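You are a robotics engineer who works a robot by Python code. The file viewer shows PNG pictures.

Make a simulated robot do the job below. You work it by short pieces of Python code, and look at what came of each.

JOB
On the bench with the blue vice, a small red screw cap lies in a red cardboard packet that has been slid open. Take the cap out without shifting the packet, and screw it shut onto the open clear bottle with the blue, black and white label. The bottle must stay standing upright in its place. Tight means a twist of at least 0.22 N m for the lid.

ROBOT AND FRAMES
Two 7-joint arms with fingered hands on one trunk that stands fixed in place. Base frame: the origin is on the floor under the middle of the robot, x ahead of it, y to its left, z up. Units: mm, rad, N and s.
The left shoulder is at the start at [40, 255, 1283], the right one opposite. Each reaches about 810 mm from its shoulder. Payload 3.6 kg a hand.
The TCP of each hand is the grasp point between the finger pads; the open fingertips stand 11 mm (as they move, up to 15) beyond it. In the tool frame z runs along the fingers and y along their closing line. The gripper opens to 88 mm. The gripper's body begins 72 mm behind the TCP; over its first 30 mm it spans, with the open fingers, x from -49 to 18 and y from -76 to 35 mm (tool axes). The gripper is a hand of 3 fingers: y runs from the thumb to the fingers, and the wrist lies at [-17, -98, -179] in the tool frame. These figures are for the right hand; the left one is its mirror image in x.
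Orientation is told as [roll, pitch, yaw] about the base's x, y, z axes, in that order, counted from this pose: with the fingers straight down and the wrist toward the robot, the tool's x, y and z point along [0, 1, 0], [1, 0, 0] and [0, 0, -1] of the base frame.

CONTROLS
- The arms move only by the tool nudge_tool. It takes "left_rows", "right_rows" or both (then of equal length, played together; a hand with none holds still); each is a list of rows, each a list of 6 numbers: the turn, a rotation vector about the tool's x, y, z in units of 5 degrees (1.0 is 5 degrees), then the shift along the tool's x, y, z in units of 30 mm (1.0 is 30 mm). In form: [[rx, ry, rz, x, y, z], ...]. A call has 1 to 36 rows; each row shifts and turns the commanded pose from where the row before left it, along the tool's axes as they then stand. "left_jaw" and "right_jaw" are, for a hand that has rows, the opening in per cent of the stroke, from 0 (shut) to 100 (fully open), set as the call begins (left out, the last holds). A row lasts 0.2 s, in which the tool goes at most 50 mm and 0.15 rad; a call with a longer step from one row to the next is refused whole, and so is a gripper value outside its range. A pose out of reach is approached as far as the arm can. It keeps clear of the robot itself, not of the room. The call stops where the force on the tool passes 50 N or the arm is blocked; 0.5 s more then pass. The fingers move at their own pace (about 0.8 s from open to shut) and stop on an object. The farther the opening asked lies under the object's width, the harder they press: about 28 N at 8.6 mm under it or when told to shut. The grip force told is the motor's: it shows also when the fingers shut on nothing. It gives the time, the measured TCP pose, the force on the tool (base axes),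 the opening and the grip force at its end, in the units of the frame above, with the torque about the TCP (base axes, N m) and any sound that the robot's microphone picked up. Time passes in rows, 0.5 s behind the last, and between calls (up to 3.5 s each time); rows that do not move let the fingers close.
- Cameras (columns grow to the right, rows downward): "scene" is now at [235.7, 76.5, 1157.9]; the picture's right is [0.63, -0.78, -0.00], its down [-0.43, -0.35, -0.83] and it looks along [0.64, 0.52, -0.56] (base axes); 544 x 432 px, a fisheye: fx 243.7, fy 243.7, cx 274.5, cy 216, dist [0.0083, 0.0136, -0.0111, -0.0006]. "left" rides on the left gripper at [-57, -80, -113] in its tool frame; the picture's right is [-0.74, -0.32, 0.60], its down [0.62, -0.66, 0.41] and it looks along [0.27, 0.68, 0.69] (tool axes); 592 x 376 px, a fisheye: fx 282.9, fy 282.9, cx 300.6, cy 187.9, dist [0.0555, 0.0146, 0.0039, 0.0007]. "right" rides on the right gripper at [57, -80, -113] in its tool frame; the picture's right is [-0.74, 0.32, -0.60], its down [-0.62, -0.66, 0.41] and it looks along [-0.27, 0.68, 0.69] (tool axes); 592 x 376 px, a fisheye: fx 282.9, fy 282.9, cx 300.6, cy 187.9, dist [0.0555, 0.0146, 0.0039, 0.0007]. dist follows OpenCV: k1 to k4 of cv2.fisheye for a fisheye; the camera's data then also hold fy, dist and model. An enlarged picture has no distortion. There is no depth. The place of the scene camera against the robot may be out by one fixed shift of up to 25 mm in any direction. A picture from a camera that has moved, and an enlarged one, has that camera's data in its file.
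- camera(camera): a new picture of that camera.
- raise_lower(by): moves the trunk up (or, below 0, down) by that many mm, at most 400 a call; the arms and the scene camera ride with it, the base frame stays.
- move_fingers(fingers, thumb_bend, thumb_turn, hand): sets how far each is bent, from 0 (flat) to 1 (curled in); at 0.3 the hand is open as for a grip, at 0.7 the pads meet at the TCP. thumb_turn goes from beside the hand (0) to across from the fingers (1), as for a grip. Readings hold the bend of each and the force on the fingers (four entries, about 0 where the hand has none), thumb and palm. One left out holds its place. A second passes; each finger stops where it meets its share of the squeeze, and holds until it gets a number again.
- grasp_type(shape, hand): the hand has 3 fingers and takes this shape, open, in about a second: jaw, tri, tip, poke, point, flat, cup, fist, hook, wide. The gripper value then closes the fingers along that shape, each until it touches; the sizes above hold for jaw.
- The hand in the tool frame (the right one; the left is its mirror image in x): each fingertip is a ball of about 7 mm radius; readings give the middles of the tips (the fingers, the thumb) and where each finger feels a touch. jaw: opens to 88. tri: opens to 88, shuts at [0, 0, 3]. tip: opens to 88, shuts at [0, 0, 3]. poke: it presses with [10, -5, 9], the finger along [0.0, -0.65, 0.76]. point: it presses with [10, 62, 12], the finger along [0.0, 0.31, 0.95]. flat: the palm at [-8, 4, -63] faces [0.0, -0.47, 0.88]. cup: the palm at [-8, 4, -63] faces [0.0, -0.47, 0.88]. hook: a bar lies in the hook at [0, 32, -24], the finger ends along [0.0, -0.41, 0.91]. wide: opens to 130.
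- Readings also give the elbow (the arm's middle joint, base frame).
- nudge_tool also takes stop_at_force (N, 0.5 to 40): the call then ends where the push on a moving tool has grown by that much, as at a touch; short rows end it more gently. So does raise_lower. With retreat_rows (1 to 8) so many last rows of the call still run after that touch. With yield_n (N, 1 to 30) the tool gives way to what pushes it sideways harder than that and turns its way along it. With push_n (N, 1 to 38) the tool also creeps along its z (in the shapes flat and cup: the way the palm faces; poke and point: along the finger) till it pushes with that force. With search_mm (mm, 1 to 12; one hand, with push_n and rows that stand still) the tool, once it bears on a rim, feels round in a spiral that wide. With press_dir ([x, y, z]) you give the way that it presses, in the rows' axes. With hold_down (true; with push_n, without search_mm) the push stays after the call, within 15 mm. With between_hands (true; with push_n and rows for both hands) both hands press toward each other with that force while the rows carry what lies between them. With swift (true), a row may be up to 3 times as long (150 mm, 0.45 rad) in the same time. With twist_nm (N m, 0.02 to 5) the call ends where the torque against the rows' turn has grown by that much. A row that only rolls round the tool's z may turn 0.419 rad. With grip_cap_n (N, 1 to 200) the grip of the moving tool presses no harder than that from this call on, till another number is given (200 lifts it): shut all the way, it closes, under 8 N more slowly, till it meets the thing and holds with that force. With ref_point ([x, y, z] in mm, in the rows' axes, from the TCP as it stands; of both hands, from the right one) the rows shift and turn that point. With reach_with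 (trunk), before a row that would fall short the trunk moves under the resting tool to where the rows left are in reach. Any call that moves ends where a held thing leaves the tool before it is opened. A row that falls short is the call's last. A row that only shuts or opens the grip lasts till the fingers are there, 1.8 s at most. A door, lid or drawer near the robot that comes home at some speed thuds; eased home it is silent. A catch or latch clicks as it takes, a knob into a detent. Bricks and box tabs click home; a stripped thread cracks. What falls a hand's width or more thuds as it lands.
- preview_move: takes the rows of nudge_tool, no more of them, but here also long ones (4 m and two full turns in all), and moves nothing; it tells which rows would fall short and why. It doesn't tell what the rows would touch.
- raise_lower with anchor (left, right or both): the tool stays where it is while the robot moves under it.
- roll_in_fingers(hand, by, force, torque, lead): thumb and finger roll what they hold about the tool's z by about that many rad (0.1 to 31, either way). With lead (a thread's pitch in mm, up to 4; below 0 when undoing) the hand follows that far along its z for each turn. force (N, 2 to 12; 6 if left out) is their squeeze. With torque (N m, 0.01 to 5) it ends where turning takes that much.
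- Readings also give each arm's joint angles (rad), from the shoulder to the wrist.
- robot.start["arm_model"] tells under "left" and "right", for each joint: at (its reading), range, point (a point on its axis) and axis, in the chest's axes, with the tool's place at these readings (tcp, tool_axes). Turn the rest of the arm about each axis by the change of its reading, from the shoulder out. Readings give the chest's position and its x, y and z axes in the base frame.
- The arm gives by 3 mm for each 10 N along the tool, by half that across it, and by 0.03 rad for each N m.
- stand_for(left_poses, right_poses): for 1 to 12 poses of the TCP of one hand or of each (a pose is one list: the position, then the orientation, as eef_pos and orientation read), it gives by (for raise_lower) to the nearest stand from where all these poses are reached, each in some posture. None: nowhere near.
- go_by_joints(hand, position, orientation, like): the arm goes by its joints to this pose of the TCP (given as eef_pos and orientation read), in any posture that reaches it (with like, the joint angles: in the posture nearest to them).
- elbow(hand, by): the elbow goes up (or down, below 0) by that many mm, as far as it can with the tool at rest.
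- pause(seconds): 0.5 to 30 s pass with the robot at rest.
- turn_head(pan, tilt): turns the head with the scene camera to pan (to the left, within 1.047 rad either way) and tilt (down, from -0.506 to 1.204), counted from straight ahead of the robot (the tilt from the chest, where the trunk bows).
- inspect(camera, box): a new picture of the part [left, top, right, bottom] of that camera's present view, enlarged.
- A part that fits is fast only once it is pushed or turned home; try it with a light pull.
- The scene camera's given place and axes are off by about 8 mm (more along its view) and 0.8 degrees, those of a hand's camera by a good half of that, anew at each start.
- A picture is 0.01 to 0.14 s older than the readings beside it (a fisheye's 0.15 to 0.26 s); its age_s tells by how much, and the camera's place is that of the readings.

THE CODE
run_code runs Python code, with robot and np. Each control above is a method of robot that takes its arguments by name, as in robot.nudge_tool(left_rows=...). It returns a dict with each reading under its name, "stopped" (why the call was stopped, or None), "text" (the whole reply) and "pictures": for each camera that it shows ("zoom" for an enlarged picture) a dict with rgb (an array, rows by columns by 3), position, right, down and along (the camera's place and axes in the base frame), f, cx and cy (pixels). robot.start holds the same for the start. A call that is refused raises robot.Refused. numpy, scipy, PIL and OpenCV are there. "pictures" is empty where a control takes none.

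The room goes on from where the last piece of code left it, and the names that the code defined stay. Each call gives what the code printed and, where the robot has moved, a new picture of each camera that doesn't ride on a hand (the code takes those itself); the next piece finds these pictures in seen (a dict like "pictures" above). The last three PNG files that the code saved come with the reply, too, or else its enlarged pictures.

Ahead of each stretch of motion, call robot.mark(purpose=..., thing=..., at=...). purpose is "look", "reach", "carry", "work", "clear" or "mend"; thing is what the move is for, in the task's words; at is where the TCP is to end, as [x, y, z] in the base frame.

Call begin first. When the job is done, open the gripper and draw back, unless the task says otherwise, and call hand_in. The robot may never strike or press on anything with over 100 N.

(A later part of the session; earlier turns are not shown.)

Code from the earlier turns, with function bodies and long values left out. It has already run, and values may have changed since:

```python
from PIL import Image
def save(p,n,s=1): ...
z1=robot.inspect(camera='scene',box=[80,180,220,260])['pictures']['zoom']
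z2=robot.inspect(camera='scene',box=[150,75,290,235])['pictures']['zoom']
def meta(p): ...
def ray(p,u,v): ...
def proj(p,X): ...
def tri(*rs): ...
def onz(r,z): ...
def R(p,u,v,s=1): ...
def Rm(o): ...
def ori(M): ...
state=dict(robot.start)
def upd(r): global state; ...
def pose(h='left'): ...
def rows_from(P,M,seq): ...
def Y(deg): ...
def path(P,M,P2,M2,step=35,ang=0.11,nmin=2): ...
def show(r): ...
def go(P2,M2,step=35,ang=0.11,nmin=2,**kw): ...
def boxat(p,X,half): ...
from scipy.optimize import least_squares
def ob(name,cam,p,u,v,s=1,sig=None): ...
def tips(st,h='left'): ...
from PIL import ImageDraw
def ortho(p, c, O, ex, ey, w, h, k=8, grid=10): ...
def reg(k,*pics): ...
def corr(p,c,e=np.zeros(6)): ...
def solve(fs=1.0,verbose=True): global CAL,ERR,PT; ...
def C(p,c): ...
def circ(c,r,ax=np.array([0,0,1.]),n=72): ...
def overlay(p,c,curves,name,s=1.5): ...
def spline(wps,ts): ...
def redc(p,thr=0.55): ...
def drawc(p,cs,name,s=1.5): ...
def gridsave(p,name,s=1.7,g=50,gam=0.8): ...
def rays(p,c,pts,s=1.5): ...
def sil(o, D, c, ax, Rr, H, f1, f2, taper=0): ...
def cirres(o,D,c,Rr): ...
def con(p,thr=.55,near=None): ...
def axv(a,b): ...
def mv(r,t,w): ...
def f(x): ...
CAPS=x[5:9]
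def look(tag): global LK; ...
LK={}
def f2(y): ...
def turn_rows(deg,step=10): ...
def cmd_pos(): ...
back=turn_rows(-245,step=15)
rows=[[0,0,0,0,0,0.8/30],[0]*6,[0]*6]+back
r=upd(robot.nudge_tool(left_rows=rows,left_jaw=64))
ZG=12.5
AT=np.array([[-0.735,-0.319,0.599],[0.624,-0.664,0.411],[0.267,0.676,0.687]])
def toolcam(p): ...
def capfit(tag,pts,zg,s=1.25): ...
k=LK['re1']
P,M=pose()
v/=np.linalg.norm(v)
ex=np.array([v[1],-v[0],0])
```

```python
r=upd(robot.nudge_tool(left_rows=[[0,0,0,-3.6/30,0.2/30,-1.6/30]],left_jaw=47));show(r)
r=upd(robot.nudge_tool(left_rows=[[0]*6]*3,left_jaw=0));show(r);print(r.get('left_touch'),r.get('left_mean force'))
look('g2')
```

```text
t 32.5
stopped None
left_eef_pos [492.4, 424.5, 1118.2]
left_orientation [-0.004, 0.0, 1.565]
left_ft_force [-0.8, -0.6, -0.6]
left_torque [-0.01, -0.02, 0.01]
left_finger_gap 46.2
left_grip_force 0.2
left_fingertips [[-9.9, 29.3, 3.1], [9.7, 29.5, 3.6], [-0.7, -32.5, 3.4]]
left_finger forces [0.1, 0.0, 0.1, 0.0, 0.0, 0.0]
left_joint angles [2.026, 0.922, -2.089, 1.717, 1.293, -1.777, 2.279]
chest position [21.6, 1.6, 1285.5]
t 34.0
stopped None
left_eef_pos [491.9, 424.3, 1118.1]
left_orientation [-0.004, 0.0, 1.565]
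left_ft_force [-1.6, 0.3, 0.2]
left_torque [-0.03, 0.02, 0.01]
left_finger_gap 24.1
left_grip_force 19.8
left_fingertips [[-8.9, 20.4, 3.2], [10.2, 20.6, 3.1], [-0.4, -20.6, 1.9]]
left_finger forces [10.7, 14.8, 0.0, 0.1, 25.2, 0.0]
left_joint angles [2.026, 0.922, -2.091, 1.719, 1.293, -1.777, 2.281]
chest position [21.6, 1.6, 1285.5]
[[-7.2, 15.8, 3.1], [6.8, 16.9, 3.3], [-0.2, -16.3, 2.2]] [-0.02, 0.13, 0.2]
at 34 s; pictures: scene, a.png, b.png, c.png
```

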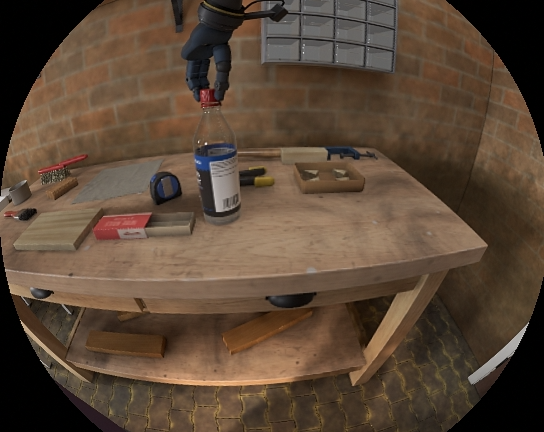

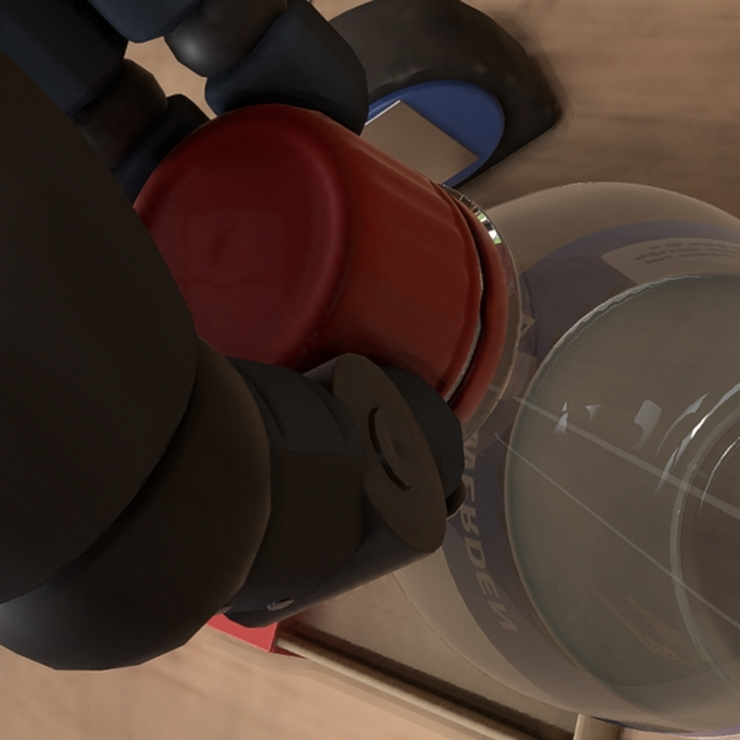

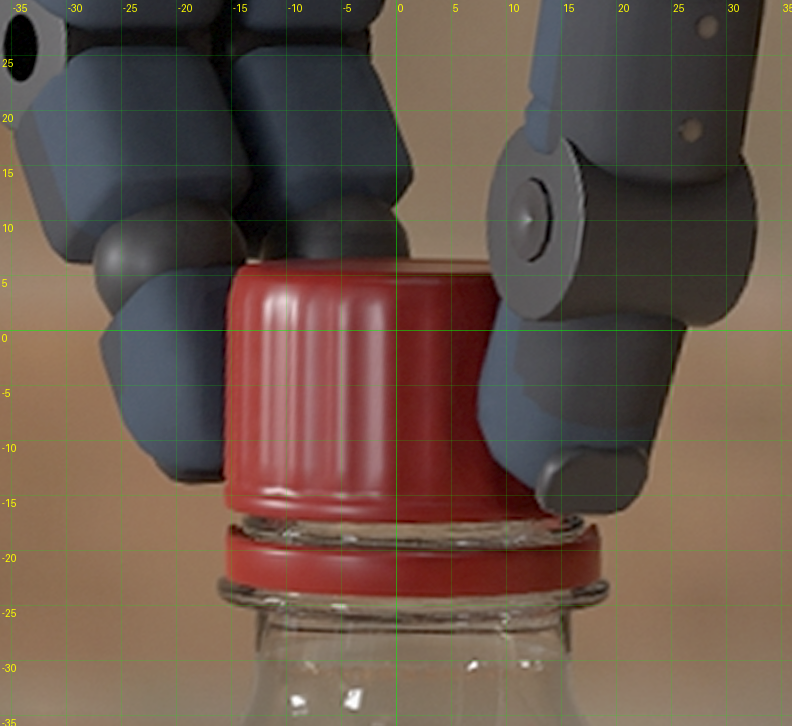

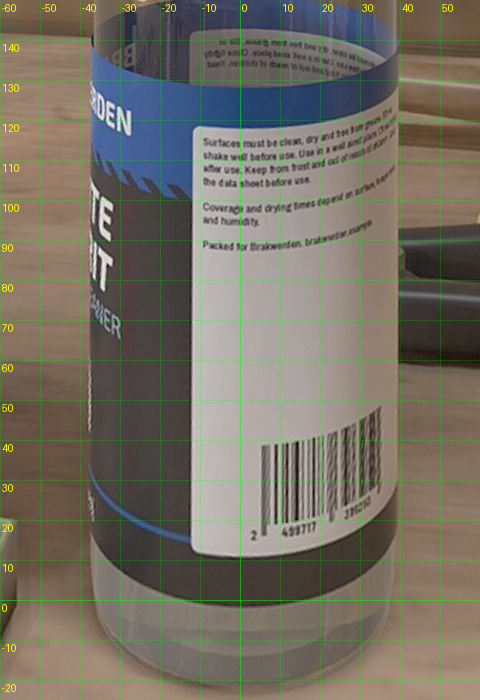

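```python
robot.mark(purpose='work',thing='red screw cap',at=[492,424,1115])
rows=[[0]*6]*3+turn_rows(150,step=9)
r=upd(robot.nudge_tool(left_rows=rows,push_n=20,twist_nm=0.10,hold_down=True));print(r['text'])
look('t3')
```

```text
t: 36.3
left_eef_pos: [494.2, 425.0, 1116.4]
left_orientation: [-0.013, -0.014, 0.981]
left_ft_force: [-1.2, 0.5, 3.1]
left_torque: [0.01, 0.02, 0.01]
left_finger_gap: 23.8
left_grip_force: 27.7
left_shape: jaw
left_bend: [0.59, 0.6, 1.0]
left_finger forces: [12.7, 15.9, 0.0, 0.1, 27.1, 0.1]
left_fingertips: [[-8.9, 20.4, 3.2], [10.2, 20.6, 3.1], [-0.4, -20.6, 1.9]]
left_touch: [[-7.8, 15.7, 2.8], [7.0, 15.8, 3.1], [-1.5, -16.7, 2.2]]
left_joint angles: [2.049, 1.112, -2.072, 1.916, 1.054, -1.524, 1.806]
left_elbow: [191.9, 524.6, 1339.4]
right_eef_pos: [436.4, 63.2, 1291.2]
right_orientation: [-0.001, 0.003, 0.0]
right_ft_force: [-0.1, -0.5, -0.2]
right_torque: [-0.02, -0.03, 0.01]
right_finger_gap: 87.5
right_grip_force: 0.1
right_shape: jaw
right_bend: [0.3, 0.3, 0.97]
right_finger forces: [0.1, 0.0, 0.1, 0.0, 0.1, 0.0]
right_fingertips: [[10.2, 51.2, 2.9], [-10.3, 51.1, 3.5], [-0.8, -51.8, 0.8]]
right_joint angles: [2.084, 0.044, -1.463, 1.592, -1.752, 1.674, -1.614]
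right_elbow: [320.8, -238.8, 1430.3]
left joints allow a turn about the tool's z of: [4.014, -1.745]
trunk travel left (down, up): [-429.0, 329.0]
chest position: [21.5, 1.3, 1285.3]
chest axes: [[0.9986, 0.0, -0.0522], [-0.0001, 1.0, -0.0009], [0.0522, 0.0009, 0.9986]]
head pan, tilt: [0.684, 0.59]
stopped in row 9 (left hand): the torque grew by the amount asked; the commanded pose is now the measured one
at 36 s; pictures: scene, a.png, b.png, c.png
```

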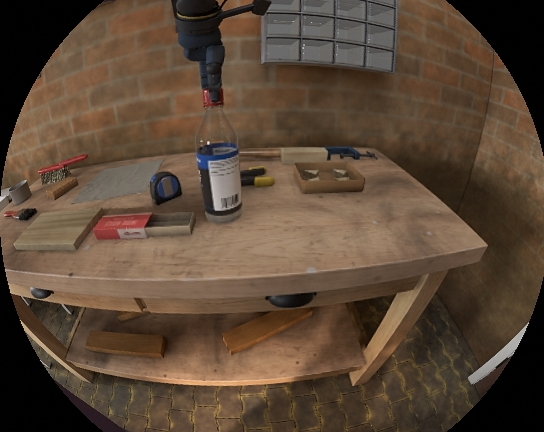

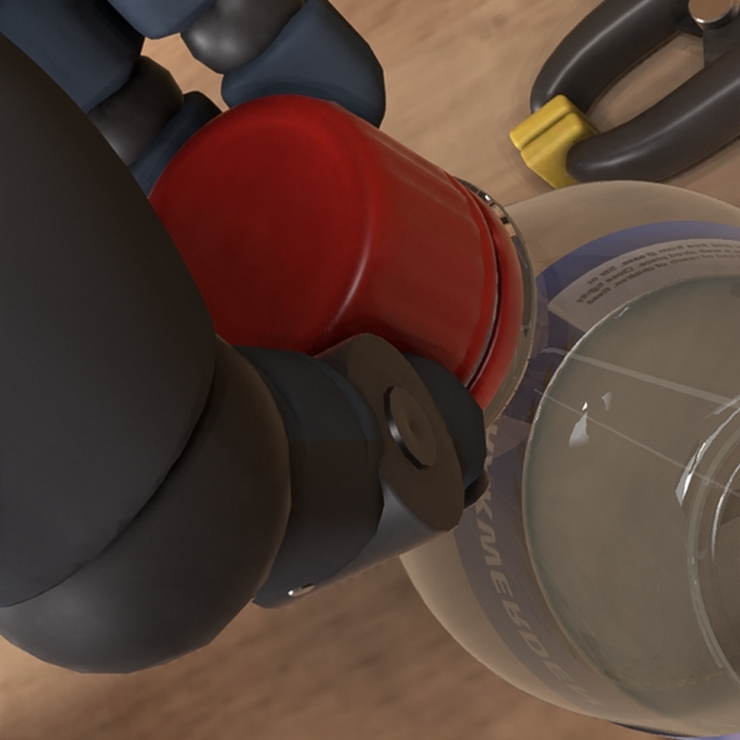

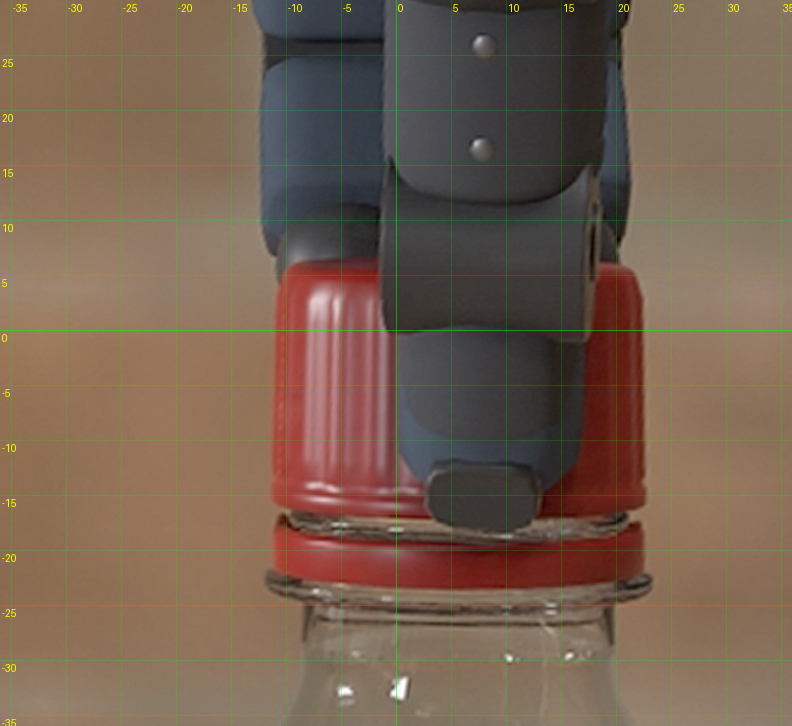

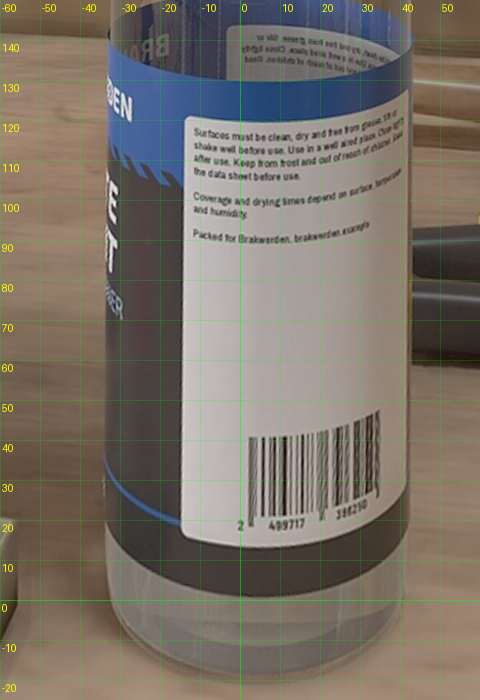

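```python
P,M=pose()
yaw=np.degrees(state['left_orientation'][2])
rows=rows_from(P,M,[(P-1.5*ex,Rm([-0.002,-0.002,np.radians(yaw)]))])+[[0]*6]*9
r=upd(robot.nudge_tool(left_rows=rows,push_n=27,hold_down=True));show(r);print('mean',r.get('left_mean force'),r.get('left_still pressing with'))
look('p1')
def meas(tag):
    k=LK[tag];o=[]
    a=np.asarray(ortho(k['zn'],'S',[486.8,423.6,1120.3],ex,[0,0,1],(-36,36),(-23,-21),k=20,grid=0)).astype(float).mean(0)
    red=a[:,0]/(a.sum(1)+1);i=np.where(red>(red.max()+np.median(red[:100]))/2)[0];o.append((i[0]+i[-1])/40-36)
    return o
print([(t,meas(t)) for t in LK])
```

```text
t 38.4
stopped None
left_eef_pos [494.3, 425.4, 1114.7]
left_orientation [-0.012, -0.013, 0.986]
left_ft_force [-1.5, 1.6, 26.5]
left_torque [0.02, 0.03, 0.02]
left_finger_gap 24.1
left_grip_force 28.2
left_fingertips [[-8.9, 20.4, 3.2], [10.2, 20.6, 3.1], [-0.4, -20.6, 1.9]]
left_finger forces [13.9, 19.0, 0.0, 0.1, 30.3, 0.0]
left_joint angles [2.032, 1.107, -2.066, 1.902, 1.049, -1.517, 1.805]
chest position [20.2, -0.5, 1286.5]
mean [-1.58, 0.68, 24.28] 27
[('set', [np.float64(-1.0750000000000028)]), ('set2', [np.float64(-1.3250000000000028)]), ('t1', [np.float64(0.875)]), ('t2', [np.float64(1.2000000000000028)]), ('re1', [np.float64(1.125)]), ('g2', [np.float64(1.25)]), ('t3', [np.float64(5.549999999999997)]), ('p1', [np.float64(4.825000000000003)])]
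at 38 s; pictures: scene, a.png, b.png, c.png
```

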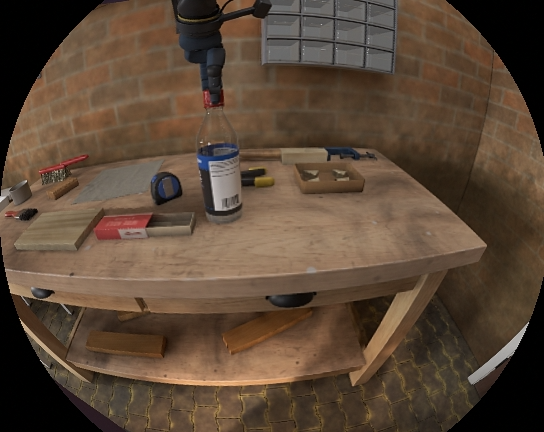

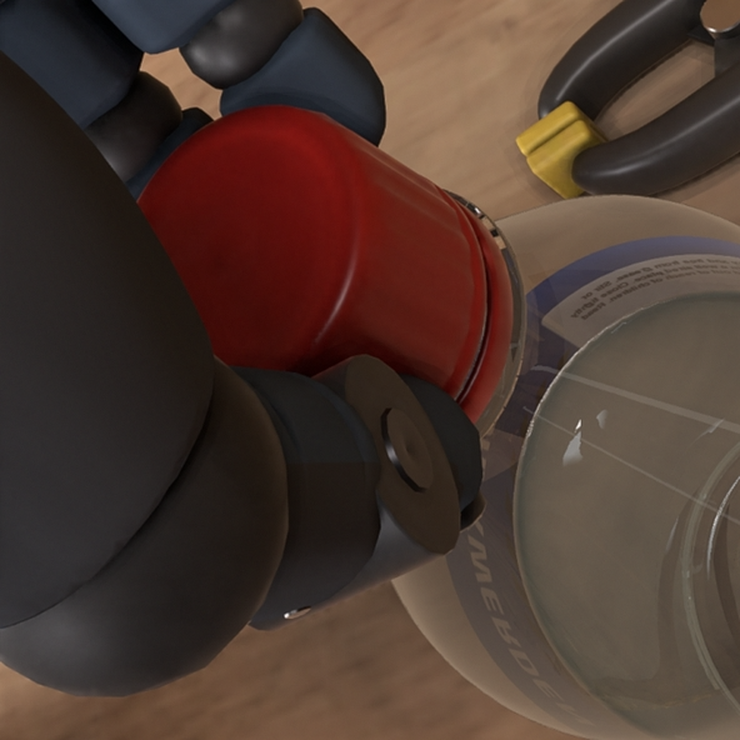

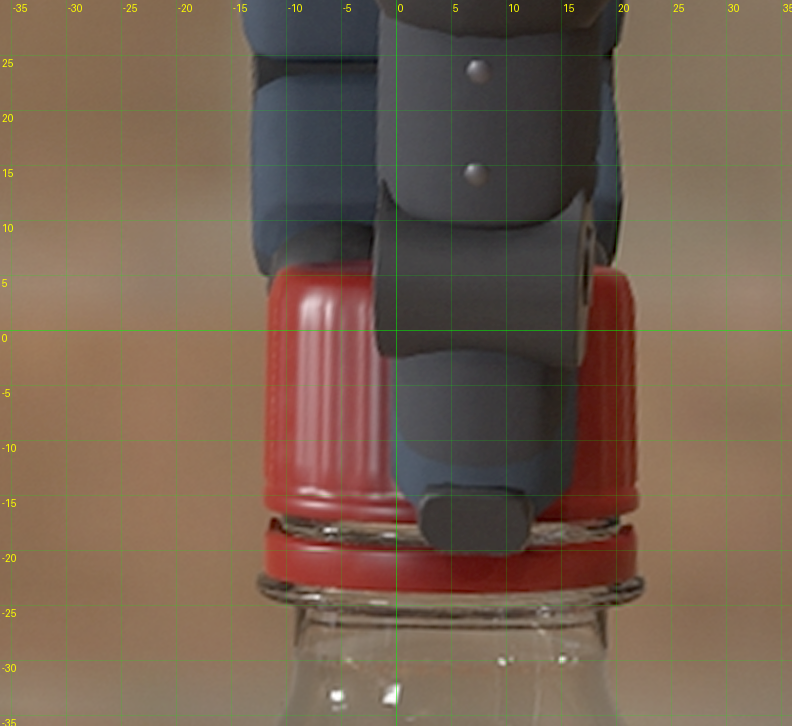

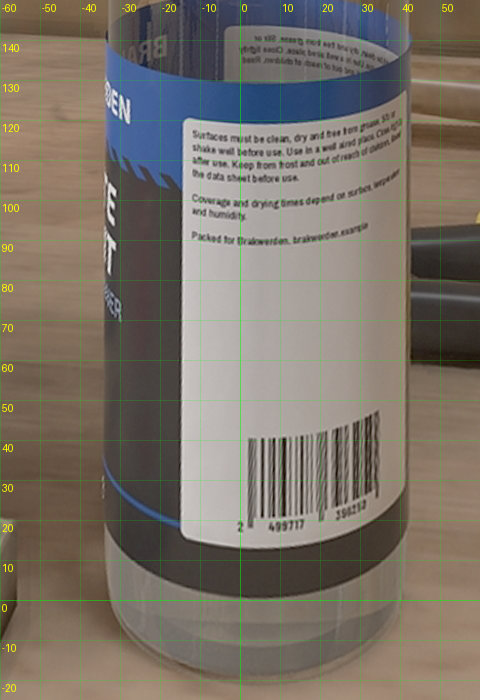

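```python
P,M=pose()
d=M.T@(-0.6*ex)
rows=[[0,0,0,d[0]/30,d[1]/30,0]]+[[0,0,2.0/5,0,0,0]]*8+[[0]*6]*2
r=upd(robot.nudge_tool(left_rows=rows,push_n=27,twist_nm=0.29,hold_down=True));print(r['text'])
look('t4');print(meas('t4'))
```

```text
t: 42.6
left_eef_pos: [495.4, 426.5, 1114.8]
left_orientation: [-0.011, -0.018, 0.716]
left_ft_force: [0.2, 1.8, 26.2]
left_mean force: [0.95, 1.61, 27.28]
left_still pressing with: 27
left_torque: [-0.08, 0.07, 0.21]
left_finger_gap: 24.4
left_grip_force: 27.8
left_shape: jaw
left_bend: [0.59, 0.6, 0.99]
left_finger forces: [21.9, 14.0, 0.0, 0.1, 31.5, 0.1]
left_fingertips: [[-8.9, 20.4, 3.2], [10.2, 20.6, 3.1], [-2.9, -21.3, 1.7]]
left_touch: [[-8.3, 16.8, 2.3], [7.1, 15.8, 3.5], [-3.1, -15.2, 1.9]]
left_joint angles: [2.033, 1.201, -2.053, 1.95, 1.0, -1.36, 1.548]
left_elbow: [169.0, 534.7, 1328.6]
right_eef_pos: [434.4, 63.1, 1292.3]
right_orientation: [-0.001, 0.002, 0.0]
right_ft_force: [0.1, -0.4, 0.1]
right_mean force: [-0.17, -0.18, -0.03]
right_torque: [0.0, 0.01, 0.0]
right_finger_gap: 87.5
right_grip_force: 0.1
right_shape: jaw
right_bend: [0.3, 0.3, 0.97]
right_finger forces: [0.0, 0.0, 0.0, 0.1, 0.1, 0.0]
right_fingertips: [[10.2, 51.2, 2.9], [-10.3, 51.1, 3.5], [-0.8, -51.8, 0.8]]
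right_joint angles: [2.082, 0.044, -1.464, 1.588, -1.752, 1.672, -1.616]
right_elbow: [316.3, -237.5, 1432.4]
left joints allow a turn about the tool's z of: [3.84, -1.92]
trunk travel left (down, up): [-429.0, 329.0]
chest position: [20.6, -0.6, 1286.5]
chest axes: [[0.9987, 0.0, -0.0502], [0.0, 1.0, 0.0001], [0.0502, -0.0001, 0.9987]]
head pan, tilt: [0.684, 0.59]
[np.float64(6.049999999999997)]
at 43 s; pictures: scene, a.png, b.png, c.png
```

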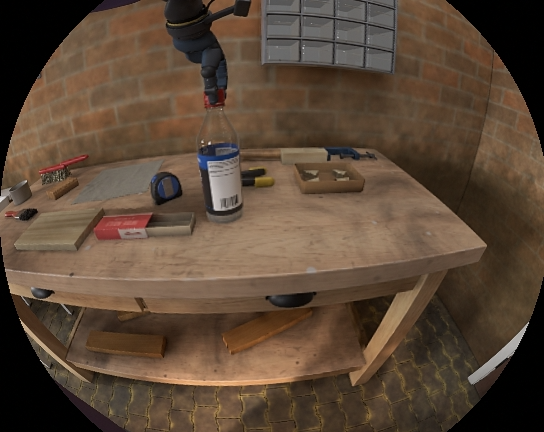

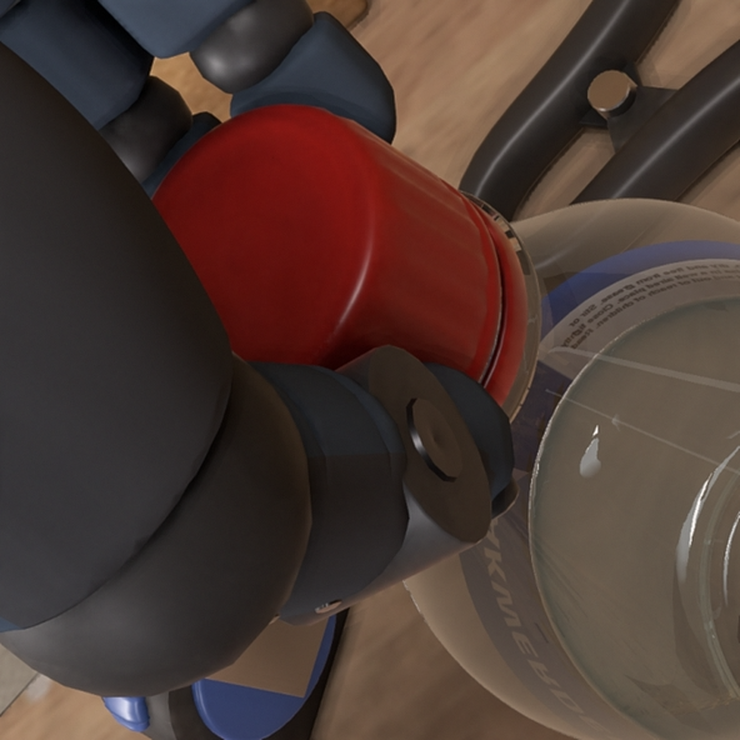

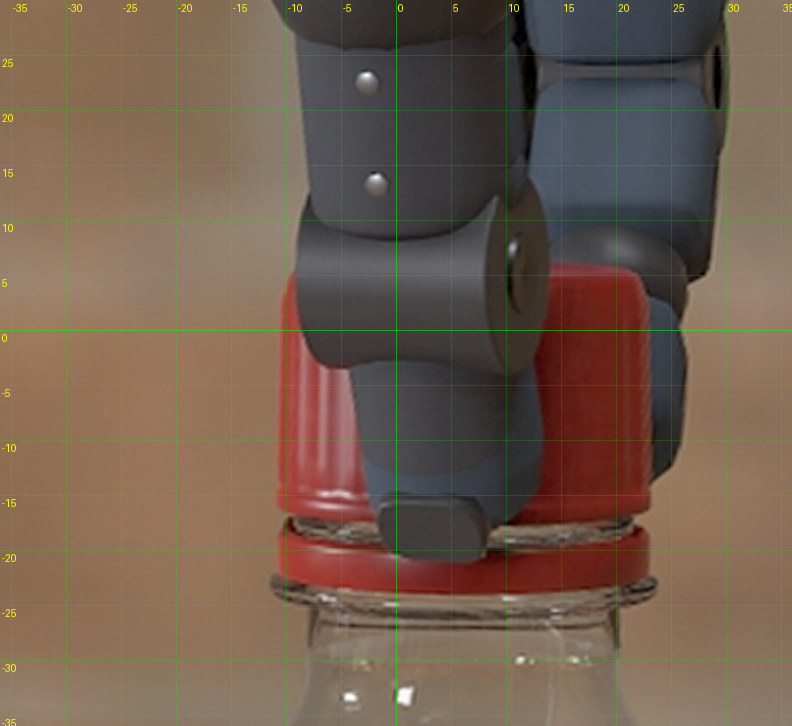

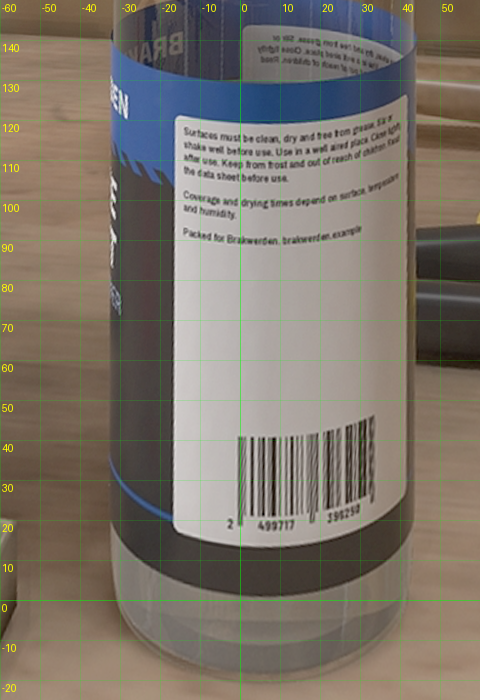

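```python
P,M=pose()
d=M.T@(0.6*v)
rows=[[0,0,0,d[0]/30,d[1]/30,0],[0]*6,[0]*6]+[[0,0,a/5,0,0,0] for a in (2.5,3,2.5)]
r=upd(robot.nudge_tool(left_rows=rows,push_n=35,twist_nm=0.22,hold_down=True));print(r['text'])
look('t5');print(meas('t5'))
```

```text
t: 44.1
left_eef_pos: [497.6, 425.7, 1112.8]
left_orientation: [-0.01, -0.024, 0.578]
left_ft_force: [-1.2, 1.4, 33.3]
left_still pressing with: 35
left_torque: [-0.06, 0.02, 0.23]
left_finger_gap: 25.1
left_grip_force: 28.0
left_shape: jaw
left_bend: [0.59, 0.6, 0.98]
left_finger forces: [17.8, 14.3, 0.0, 0.0, 32.4, 0.0]
left_fingertips: [[-10.3, 18.7, 3.5], [10.1, 19.7, 2.7], [-5.1, -21.4, 2.1]]
left_touch: [[-6.9, 15.7, 0.7], [8.1, 15.3, 2.9], [-3.8, -16.5, 2.1]]
left_joint angles: [2.026, 1.241, -2.044, 1.95, 0.998, -1.264, 1.4]
left_elbow: [159.9, 542.4, 1324.9]
right_eef_pos: [434.1, 62.9, 1292.3]
right_orientation: [0.001, 0.002, 0.0]
right_ft_force: [0.0, -1.0, 0.6]
right_torque: [0.02, 0.01, 0.0]
right_finger_gap: 87.5
right_grip_force: 0.2
right_shape: jaw
right_bend: [0.3, 0.3, 0.97]
right_finger forces: [0.0, 0.1, 0.0, 0.0, 0.0, 0.1]
right_fingertips: [[10.2, 51.2, 2.9], [-10.3, 51.1, 3.5], [-0.8, -51.8, 0.8]]
right_joint angles: [2.08, 0.044, -1.466, 1.587, -1.754, 1.67, -1.62]
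right_elbow: [316.0, -239.0, 1429.0]
left joints allow a turn about the tool's z of: [3.665, -2.094]
trunk travel left (down, up): [-429.0, 329.0]
chest position: [19.6, -0.3, 1286.6]
chest axes: [[0.9988, 0.0, -0.0493], [0.0, 1.0, 0.0002], [0.0493, -0.0002, 0.9988]]
head pan, tilt: [0.684, 0.59]
[np.float64(6.399999999999999)]
at 44 s; pictures: scene, a.png, b.png, c.png
```

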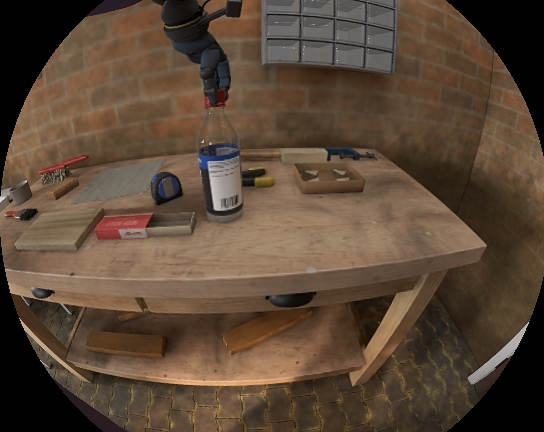

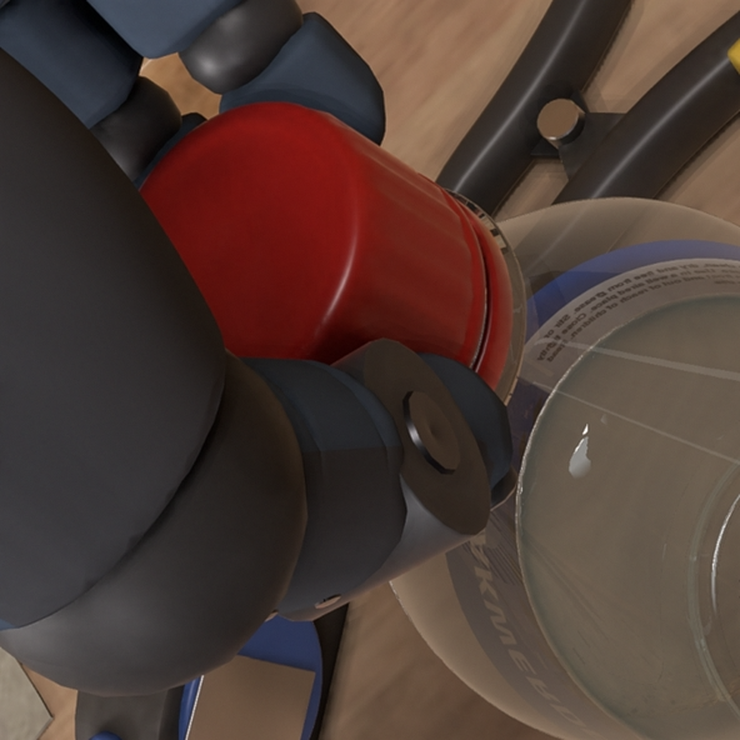

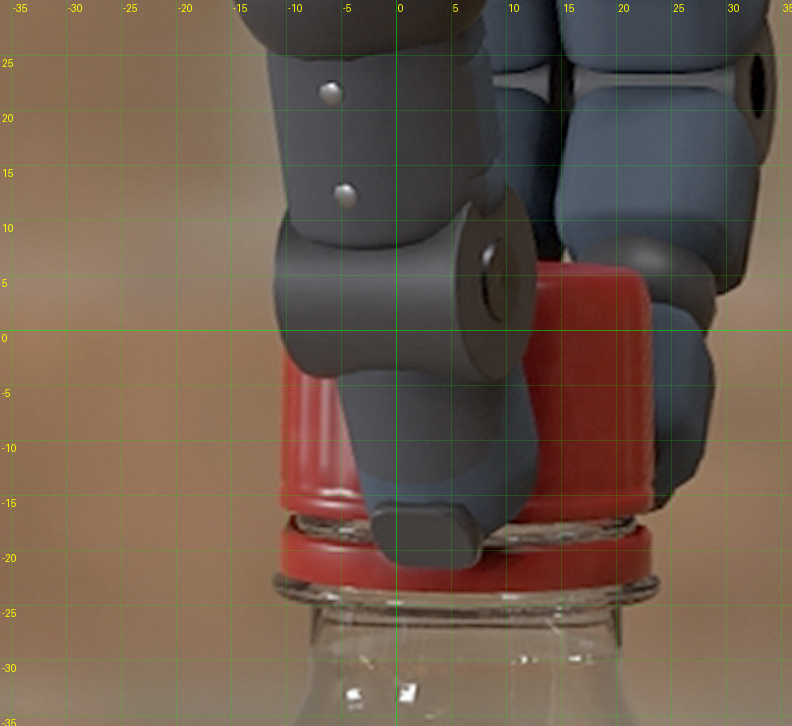

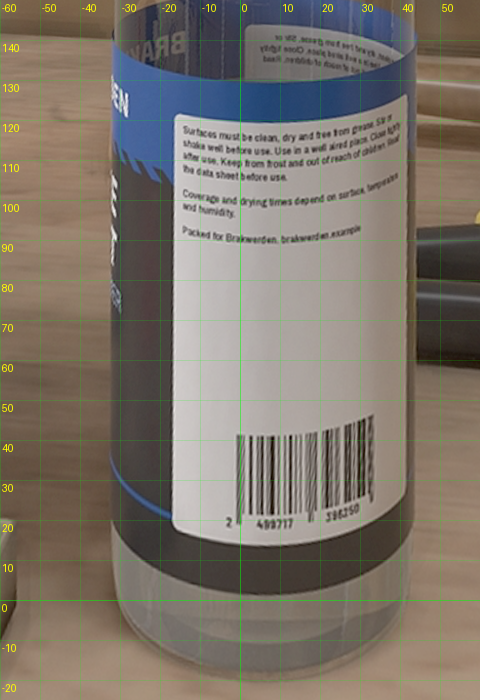

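```python
P,M=pose()
d=M.T@(-0.5*ex)
rows=[[0,0,2.5/5,d[0]/30,d[1]/30,0]]+[[0,0,a/5,0,0,0] for a in (3,2.5)]
r=upd(robot.nudge_tool(left_rows=rows,push_n=33,twist_nm=0.2,hold_down=True));print(r['text'].split('right_eef')[0],r['stopped'])
look('t6');print(meas('t6'))
```

```text
t: 45.0
left_eef_pos: [497.1, 426.0, 1112.5]
left_orientation: [-0.009, -0.028, 0.44]
left_ft_force: [1.3, 1.2, 32.4]
left_still pressing with: 33
left_torque: [-0.08, 0.03, 0.3]
left_finger_gap: 25.2
left_grip_force: 28.3
left_shape: jaw
left_bend: [0.59, 0.6, 0.97]
left_finger forces: [21.6, 11.2, 0.1, 0.1, 32.3, 0.0]
left_fingertips: [[-10.3, 19.8, 3.2], [9.7, 20.4, 2.9], [-7.5, -19.9, 0.9]]
left_touch: [[-8.1, 17.0, 2.1], [8.2, 15.3, 3.5], [-4.7, -15.9, 0.3]]
left_joint angles: [2.025, 1.286, -2.035, 1.953, 1.014, -1.173, 1.246]
left_elbow: [148.9, 546.6, 1317.2]
 None
[np.float64(6.774999999999999)]
at 45 s; pictures: scene, a.png, b.png, c.png
```

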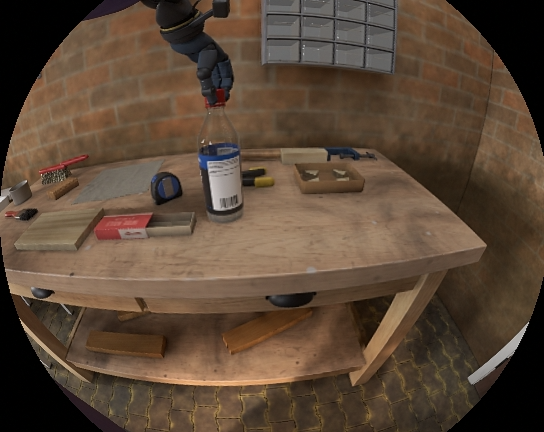

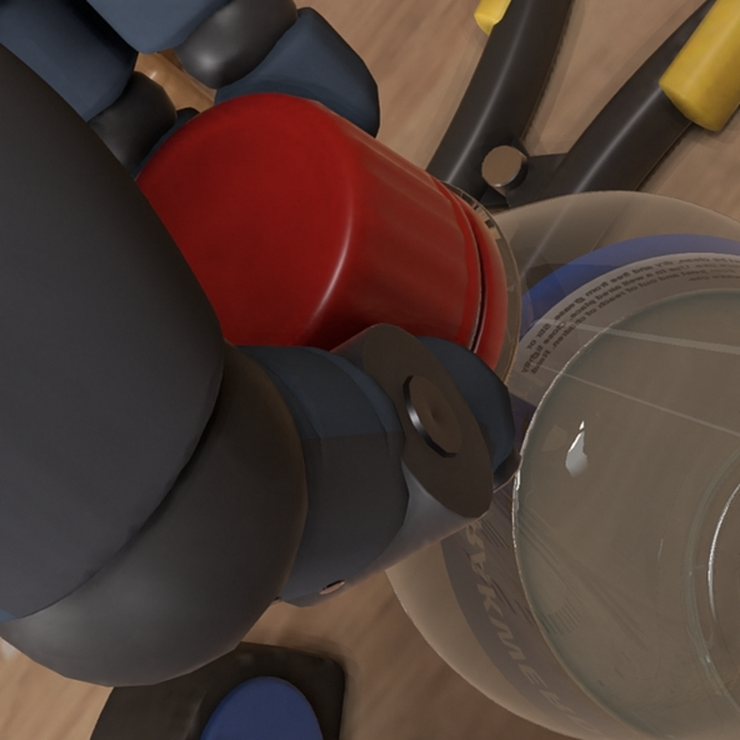

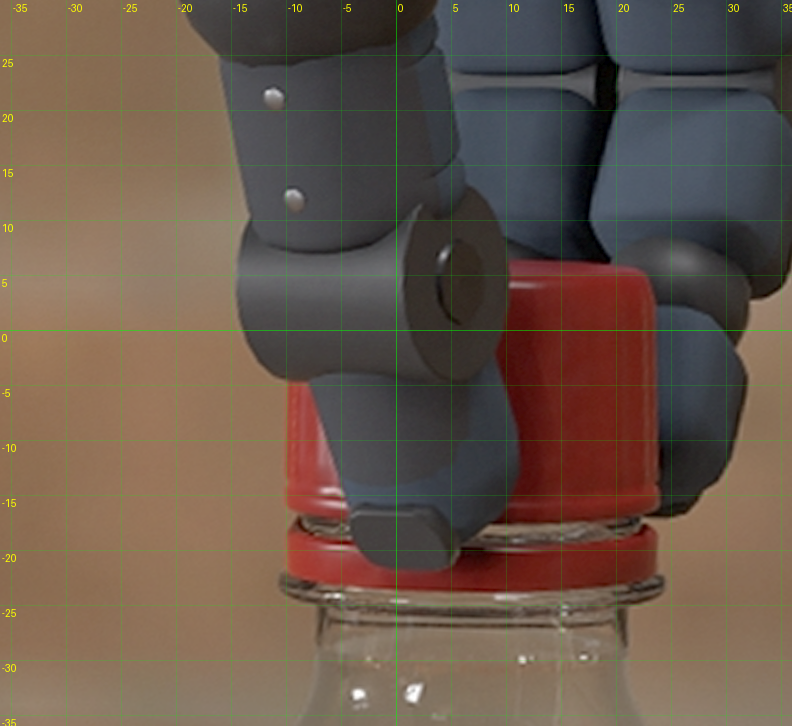

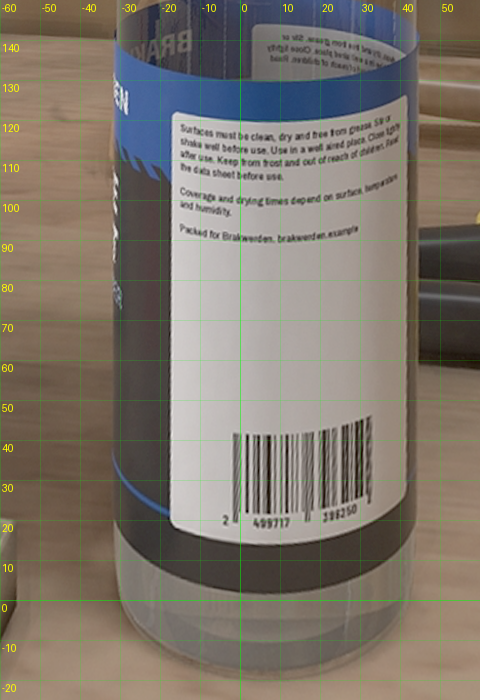

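```python
robot.mark(purpose='clear',thing='red screw cap',at=[420,440,1230])
Pc=cmd_pos();P,M=pose();print('commanded',Pc,'measured',P)
yaw=np.degrees(state['left_orientation'][2])
dW=np.array([P[0]-0.5-Pc[0],P[1]-Pc[1],P[2]+2.0-Pc[2]]);print(dW)
d=Y(yaw+13).T@dW
rows=[[0,0,-4/5,0,0,0],[0,0,-5/5,0,0,0],[0,0,-4/5,0,0,0]]+[[0,0,0]+list(map(float,d*w/30)) for w in (.35,.35,.2,.1)]
r=upd(robot.nudge_tool(left_rows=rows));print(r['text'].split('right_eef')[0],r['stopped'])
look('u2');print(meas('u2'))
```

```text
commanded [ 492.329  427.886 1091.785] measured [ 497.1  426.  1112.5]
[ 4.271 -1.886 22.715]
t: 46.8
left_eef_pos: [496.2, 425.4, 1115.0]
left_orientation: [0.001, 0.001, 0.652]
left_ft_force: [0.7, 0.1, 0.4]
left_torque: [-0.01, -0.03, -0.05]
left_finger_gap: 23.8
left_grip_force: 20.3
left_shape: jaw
left_bend: [0.58, 0.6, 1.0]
left_finger forces: [10.1, 13.4, 0.0, 0.0, 21.0, 0.0]
left_fingertips: [[-10.3, 19.8, 3.2], [9.7, 20.4, 2.9], [-1.7, -21.0, 2.1]]
left_touch: [[-7.8, 16.1, 3.1], [8.2, 16.7, 2.5], [-2.7, -16.3, 1.9]]
left_joint angles: [2.009, 1.22, -2.004, 1.948, 1.019, -1.347, 1.457]
left_elbow: [165.3, 541.7, 1324.7]
 None
[np.float64(5.924999999999997)]
at 47 s; pictures: scene, a.png, b.png, c.png
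```

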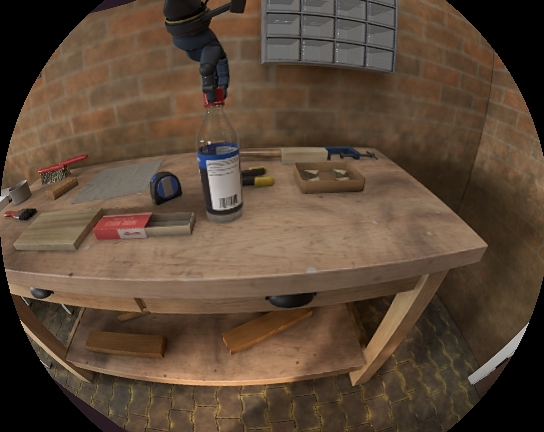

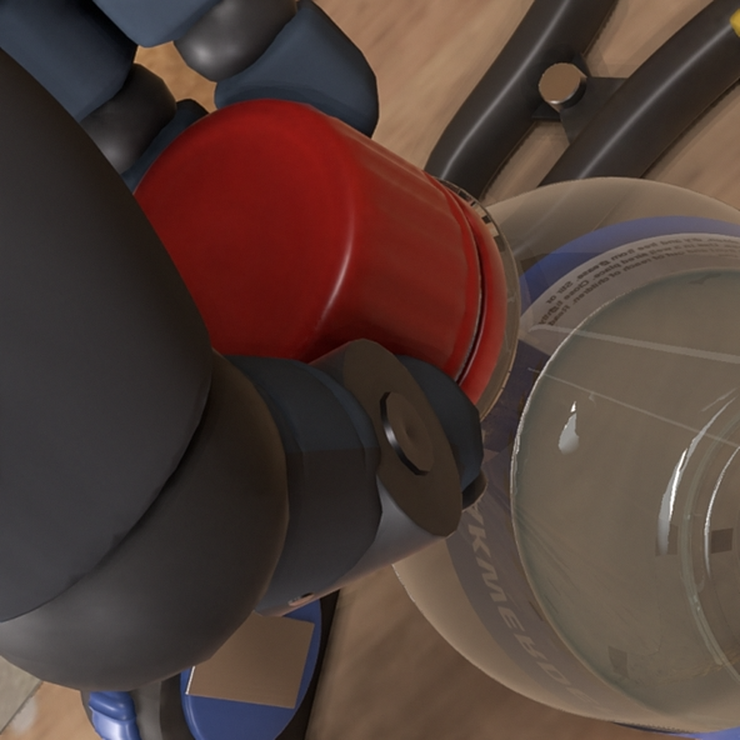

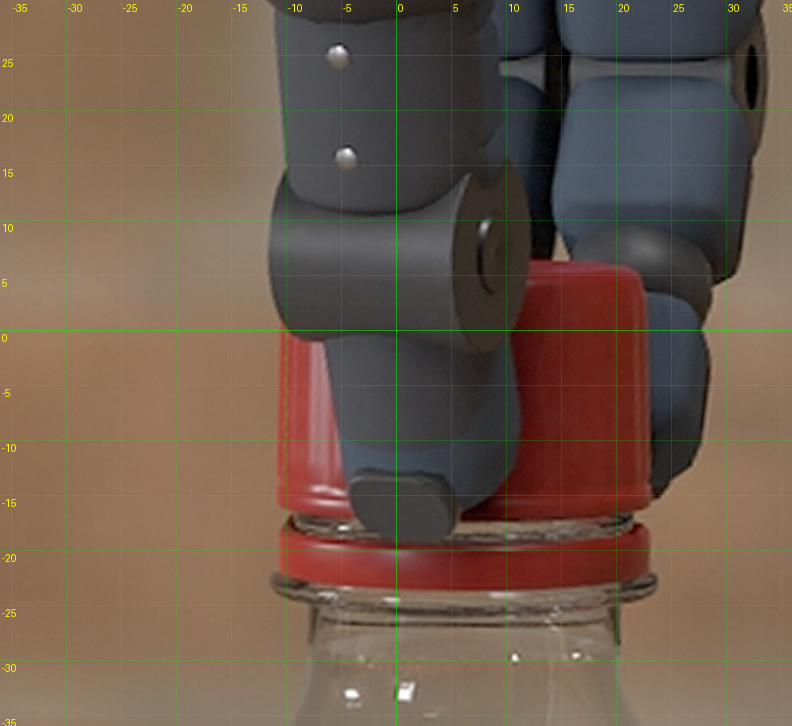

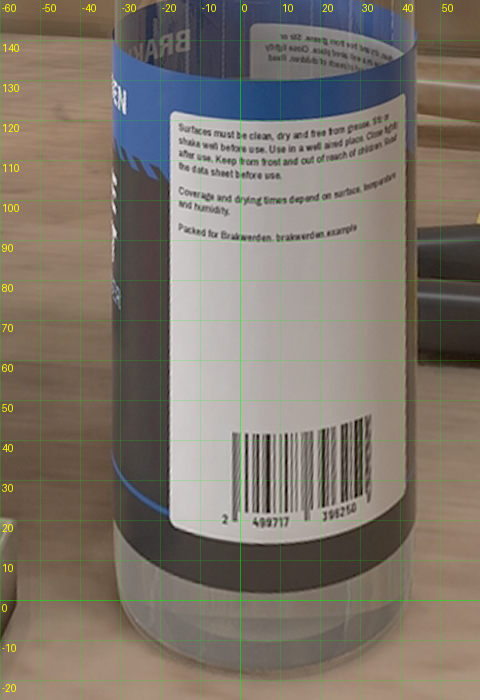

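```python
ims=[]
for tag in ('set2','t1','t2','re1','g2','t3','t4','t6','u2'):
    c0=meas(tag)[0]
    im=ortho(LK[tag]['zn'],'S',np.array([486.8,423.6,1120.3])+ex*c0,ex,[0,0,1],(-20,20),(-27,11),k=9,grid=0)
    d=ImageDraw.Draw(im);d.text((3,3),tag,fill='yellow')
    a=np.asarray(im).astype(float);red=a[...,0]/(a.sum(-1)+1)
    out=[]
    for x0 in (-13,13):
        col=red[:,int((x0+20)*9)-6:int((x0+20)*9)+6].mean(1);m=col>0.485
        e=np.where(m[1:]!=m[:-1])[0];out.append((11-(e+1)/9).round(1).tolist())
    print(tag,out)
    ims.append(np.asarray(im))
Image.fromarray(np.vstack([np.hstack(ims[i:i+3]) for i in (0,3,6)])).save('a.png')
```

```text
set2 [[9.1, 6.6, -10.6, -11.6, -12.4, -13.0, -13.8, -14.6, -19.6, -20.0, -20.8, -23.8], [-17.6, -17.8, -18.2, -18.4, -19.8, -23.9]]
t1 [[6.4, -13.6, -14.2, -14.7, -15.4, -16.2, -19.9, -20.4, -21.1, -24.2], [6.3, -16.4, -18.7, -18.9, -20.1, -24.3]]
t2 [[-5.0, -5.2, -15.9, -17.3, -19.7, -20.3, -21.0, -24.0], [5.9, -17.8, -18.6, -18.7, -19.9, -24.1]]
re1 [[6.0, 3.6, -13.0, -14.2, -15.1, -15.4, -16.2, -17.4, -19.3, -20.0, -20.7, -23.7], [0.7, 0.6, 0.4, -4.2, -4.4, -4.8, -13.7, -17.2, -19.6, -23.8]]
g2 [[6.6, 3.4, -12.8, -14.2, -15.0, -15.4, -16.2, -17.3, -19.2, -19.9, -20.6, -23.6], [-16.7, -17.2, -18.1, -18.3, -19.6, -23.8]]
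t3 [[5.9, 3.9, -13.0, -13.6, -14.6, -15.0, -15.8, -16.9, -18.6, -19.2, -19.8, -22.8], [5.4, -17.0, -17.4, -17.7, -18.9, -23.0]]
t4 [[-12.7, -14.4, -15.2, -15.6, -16.3, -17.3, -19.0, -19.7, -20.4, -23.3], [5.6, -17.4, -17.9, -18.1, -19.2, -23.4]]
t6 [[-13.4, -14.0, -15.0, -15.4, -16.2, -17.2, -18.8, -19.6, -20.1, -23.1], [5.6, -17.2, -17.8, -18.0, -19.0, -23.2]]
u2 [[-13.2, -13.9, -14.9, -15.3, -16.0, -17.1, -18.7, -19.4, -20.0, -23.0], [5.8, -17.1, -18.9, -23.1]]
at 47 s; pictures: a.png
```

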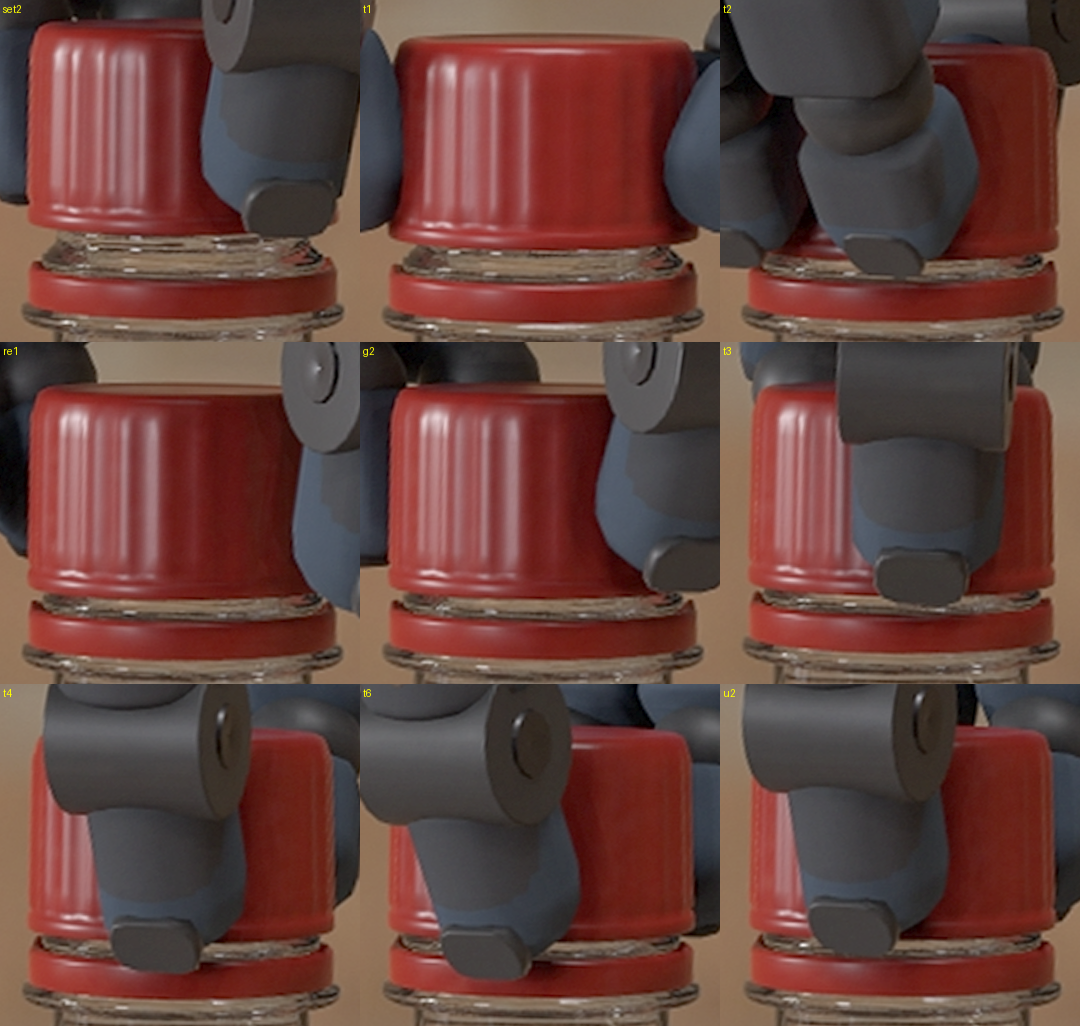

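```python
P,M=pose();yaw=np.degrees(state['left_orientation'][2])
wps=[[P[0],P[1],P[2],yaw],[P[0],P[1],P[2]+8,yaw],[P[0]-1,P[1],P[2]+50,yaw-2],[455,428,1225,22],[375,432,1268,3],[365,432,1272,0]]
rows=[[0]*6]*3+rows_from(P,M,spline(wps,[0,1,3,6,9,10]))
print(robot.preview_move(left_rows=rows)['text'])
robot.mark(purpose='clear',thing='red screw cap',at=[365,432,1272])
r=upd(robot.nudge_tool(left_rows=rows,left_jaw=100));print(r['text'].split('right_eef')[0],r['stopped'])
pf=robot.camera(camera='scene')['pictures']['scene']
zf1=robot.inspect(camera='scene',box=[80,180,220,260])['pictures']['zoom']
zf2=robot.inspect(camera='scene',box=[150,75,290,235])['pictures']['zoom']
Image.fromarray(np.vstack([np.hstack([z1['rgb'],zf1['rgb']]),np.hstack([z2['rgb'],zf2['rgb']])]).astype('uint8')).save('a.png')
zn=robot.inspect(camera='scene',box=boxat(C(pf,'S'),[496,425,1112],20))['pictures']['zoom']
ortho(zn,'S',[486.8,423.6,1120.3],ex,[0,0,1],(-20,32),(-32,14),k=13,grid=5).save('b.png')
plf=robot.camera(camera='left')['pictures']['left'];save(plf,'c.png',2)
```

```text
every row is in reach
left fingertips at the last pose, as now bent (base frame): [[385.0, 422.0, 1269.0], [385.0, 442.0, 1269.0], [344.0, 429.0, 1270.0]]
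t: 51.0
left_eef_pos: [364.3, 430.1, 1270.7]
left_orientation: [0.007, -0.004, -0.002]
left_ft_force: [-0.5, 0.0, 0.1]
left_torque: [0.02, -0.03, 0.02]
left_finger_gap: 86.0
left_grip_force: 0.0
left_shape: jaw
left_bend: [0.3, 0.32, 0.97]
left_finger forces: [0.1, 0.0, 0.0, 0.0, 0.1, 0.1]
left_fingertips: [[-9.8, 52.1, 4.6], [9.9, 52.1, 3.7], [-0.6, -51.6, 0.6]]
left_joint angles: [2.374, 1.611, -1.679, 2.149, 1.56, -1.571, 0.532]
left_elbow: [57.0, 569.5, 1294.0]
 None
at 51 s; pictures: scene, a.png, b.png, c.png
```

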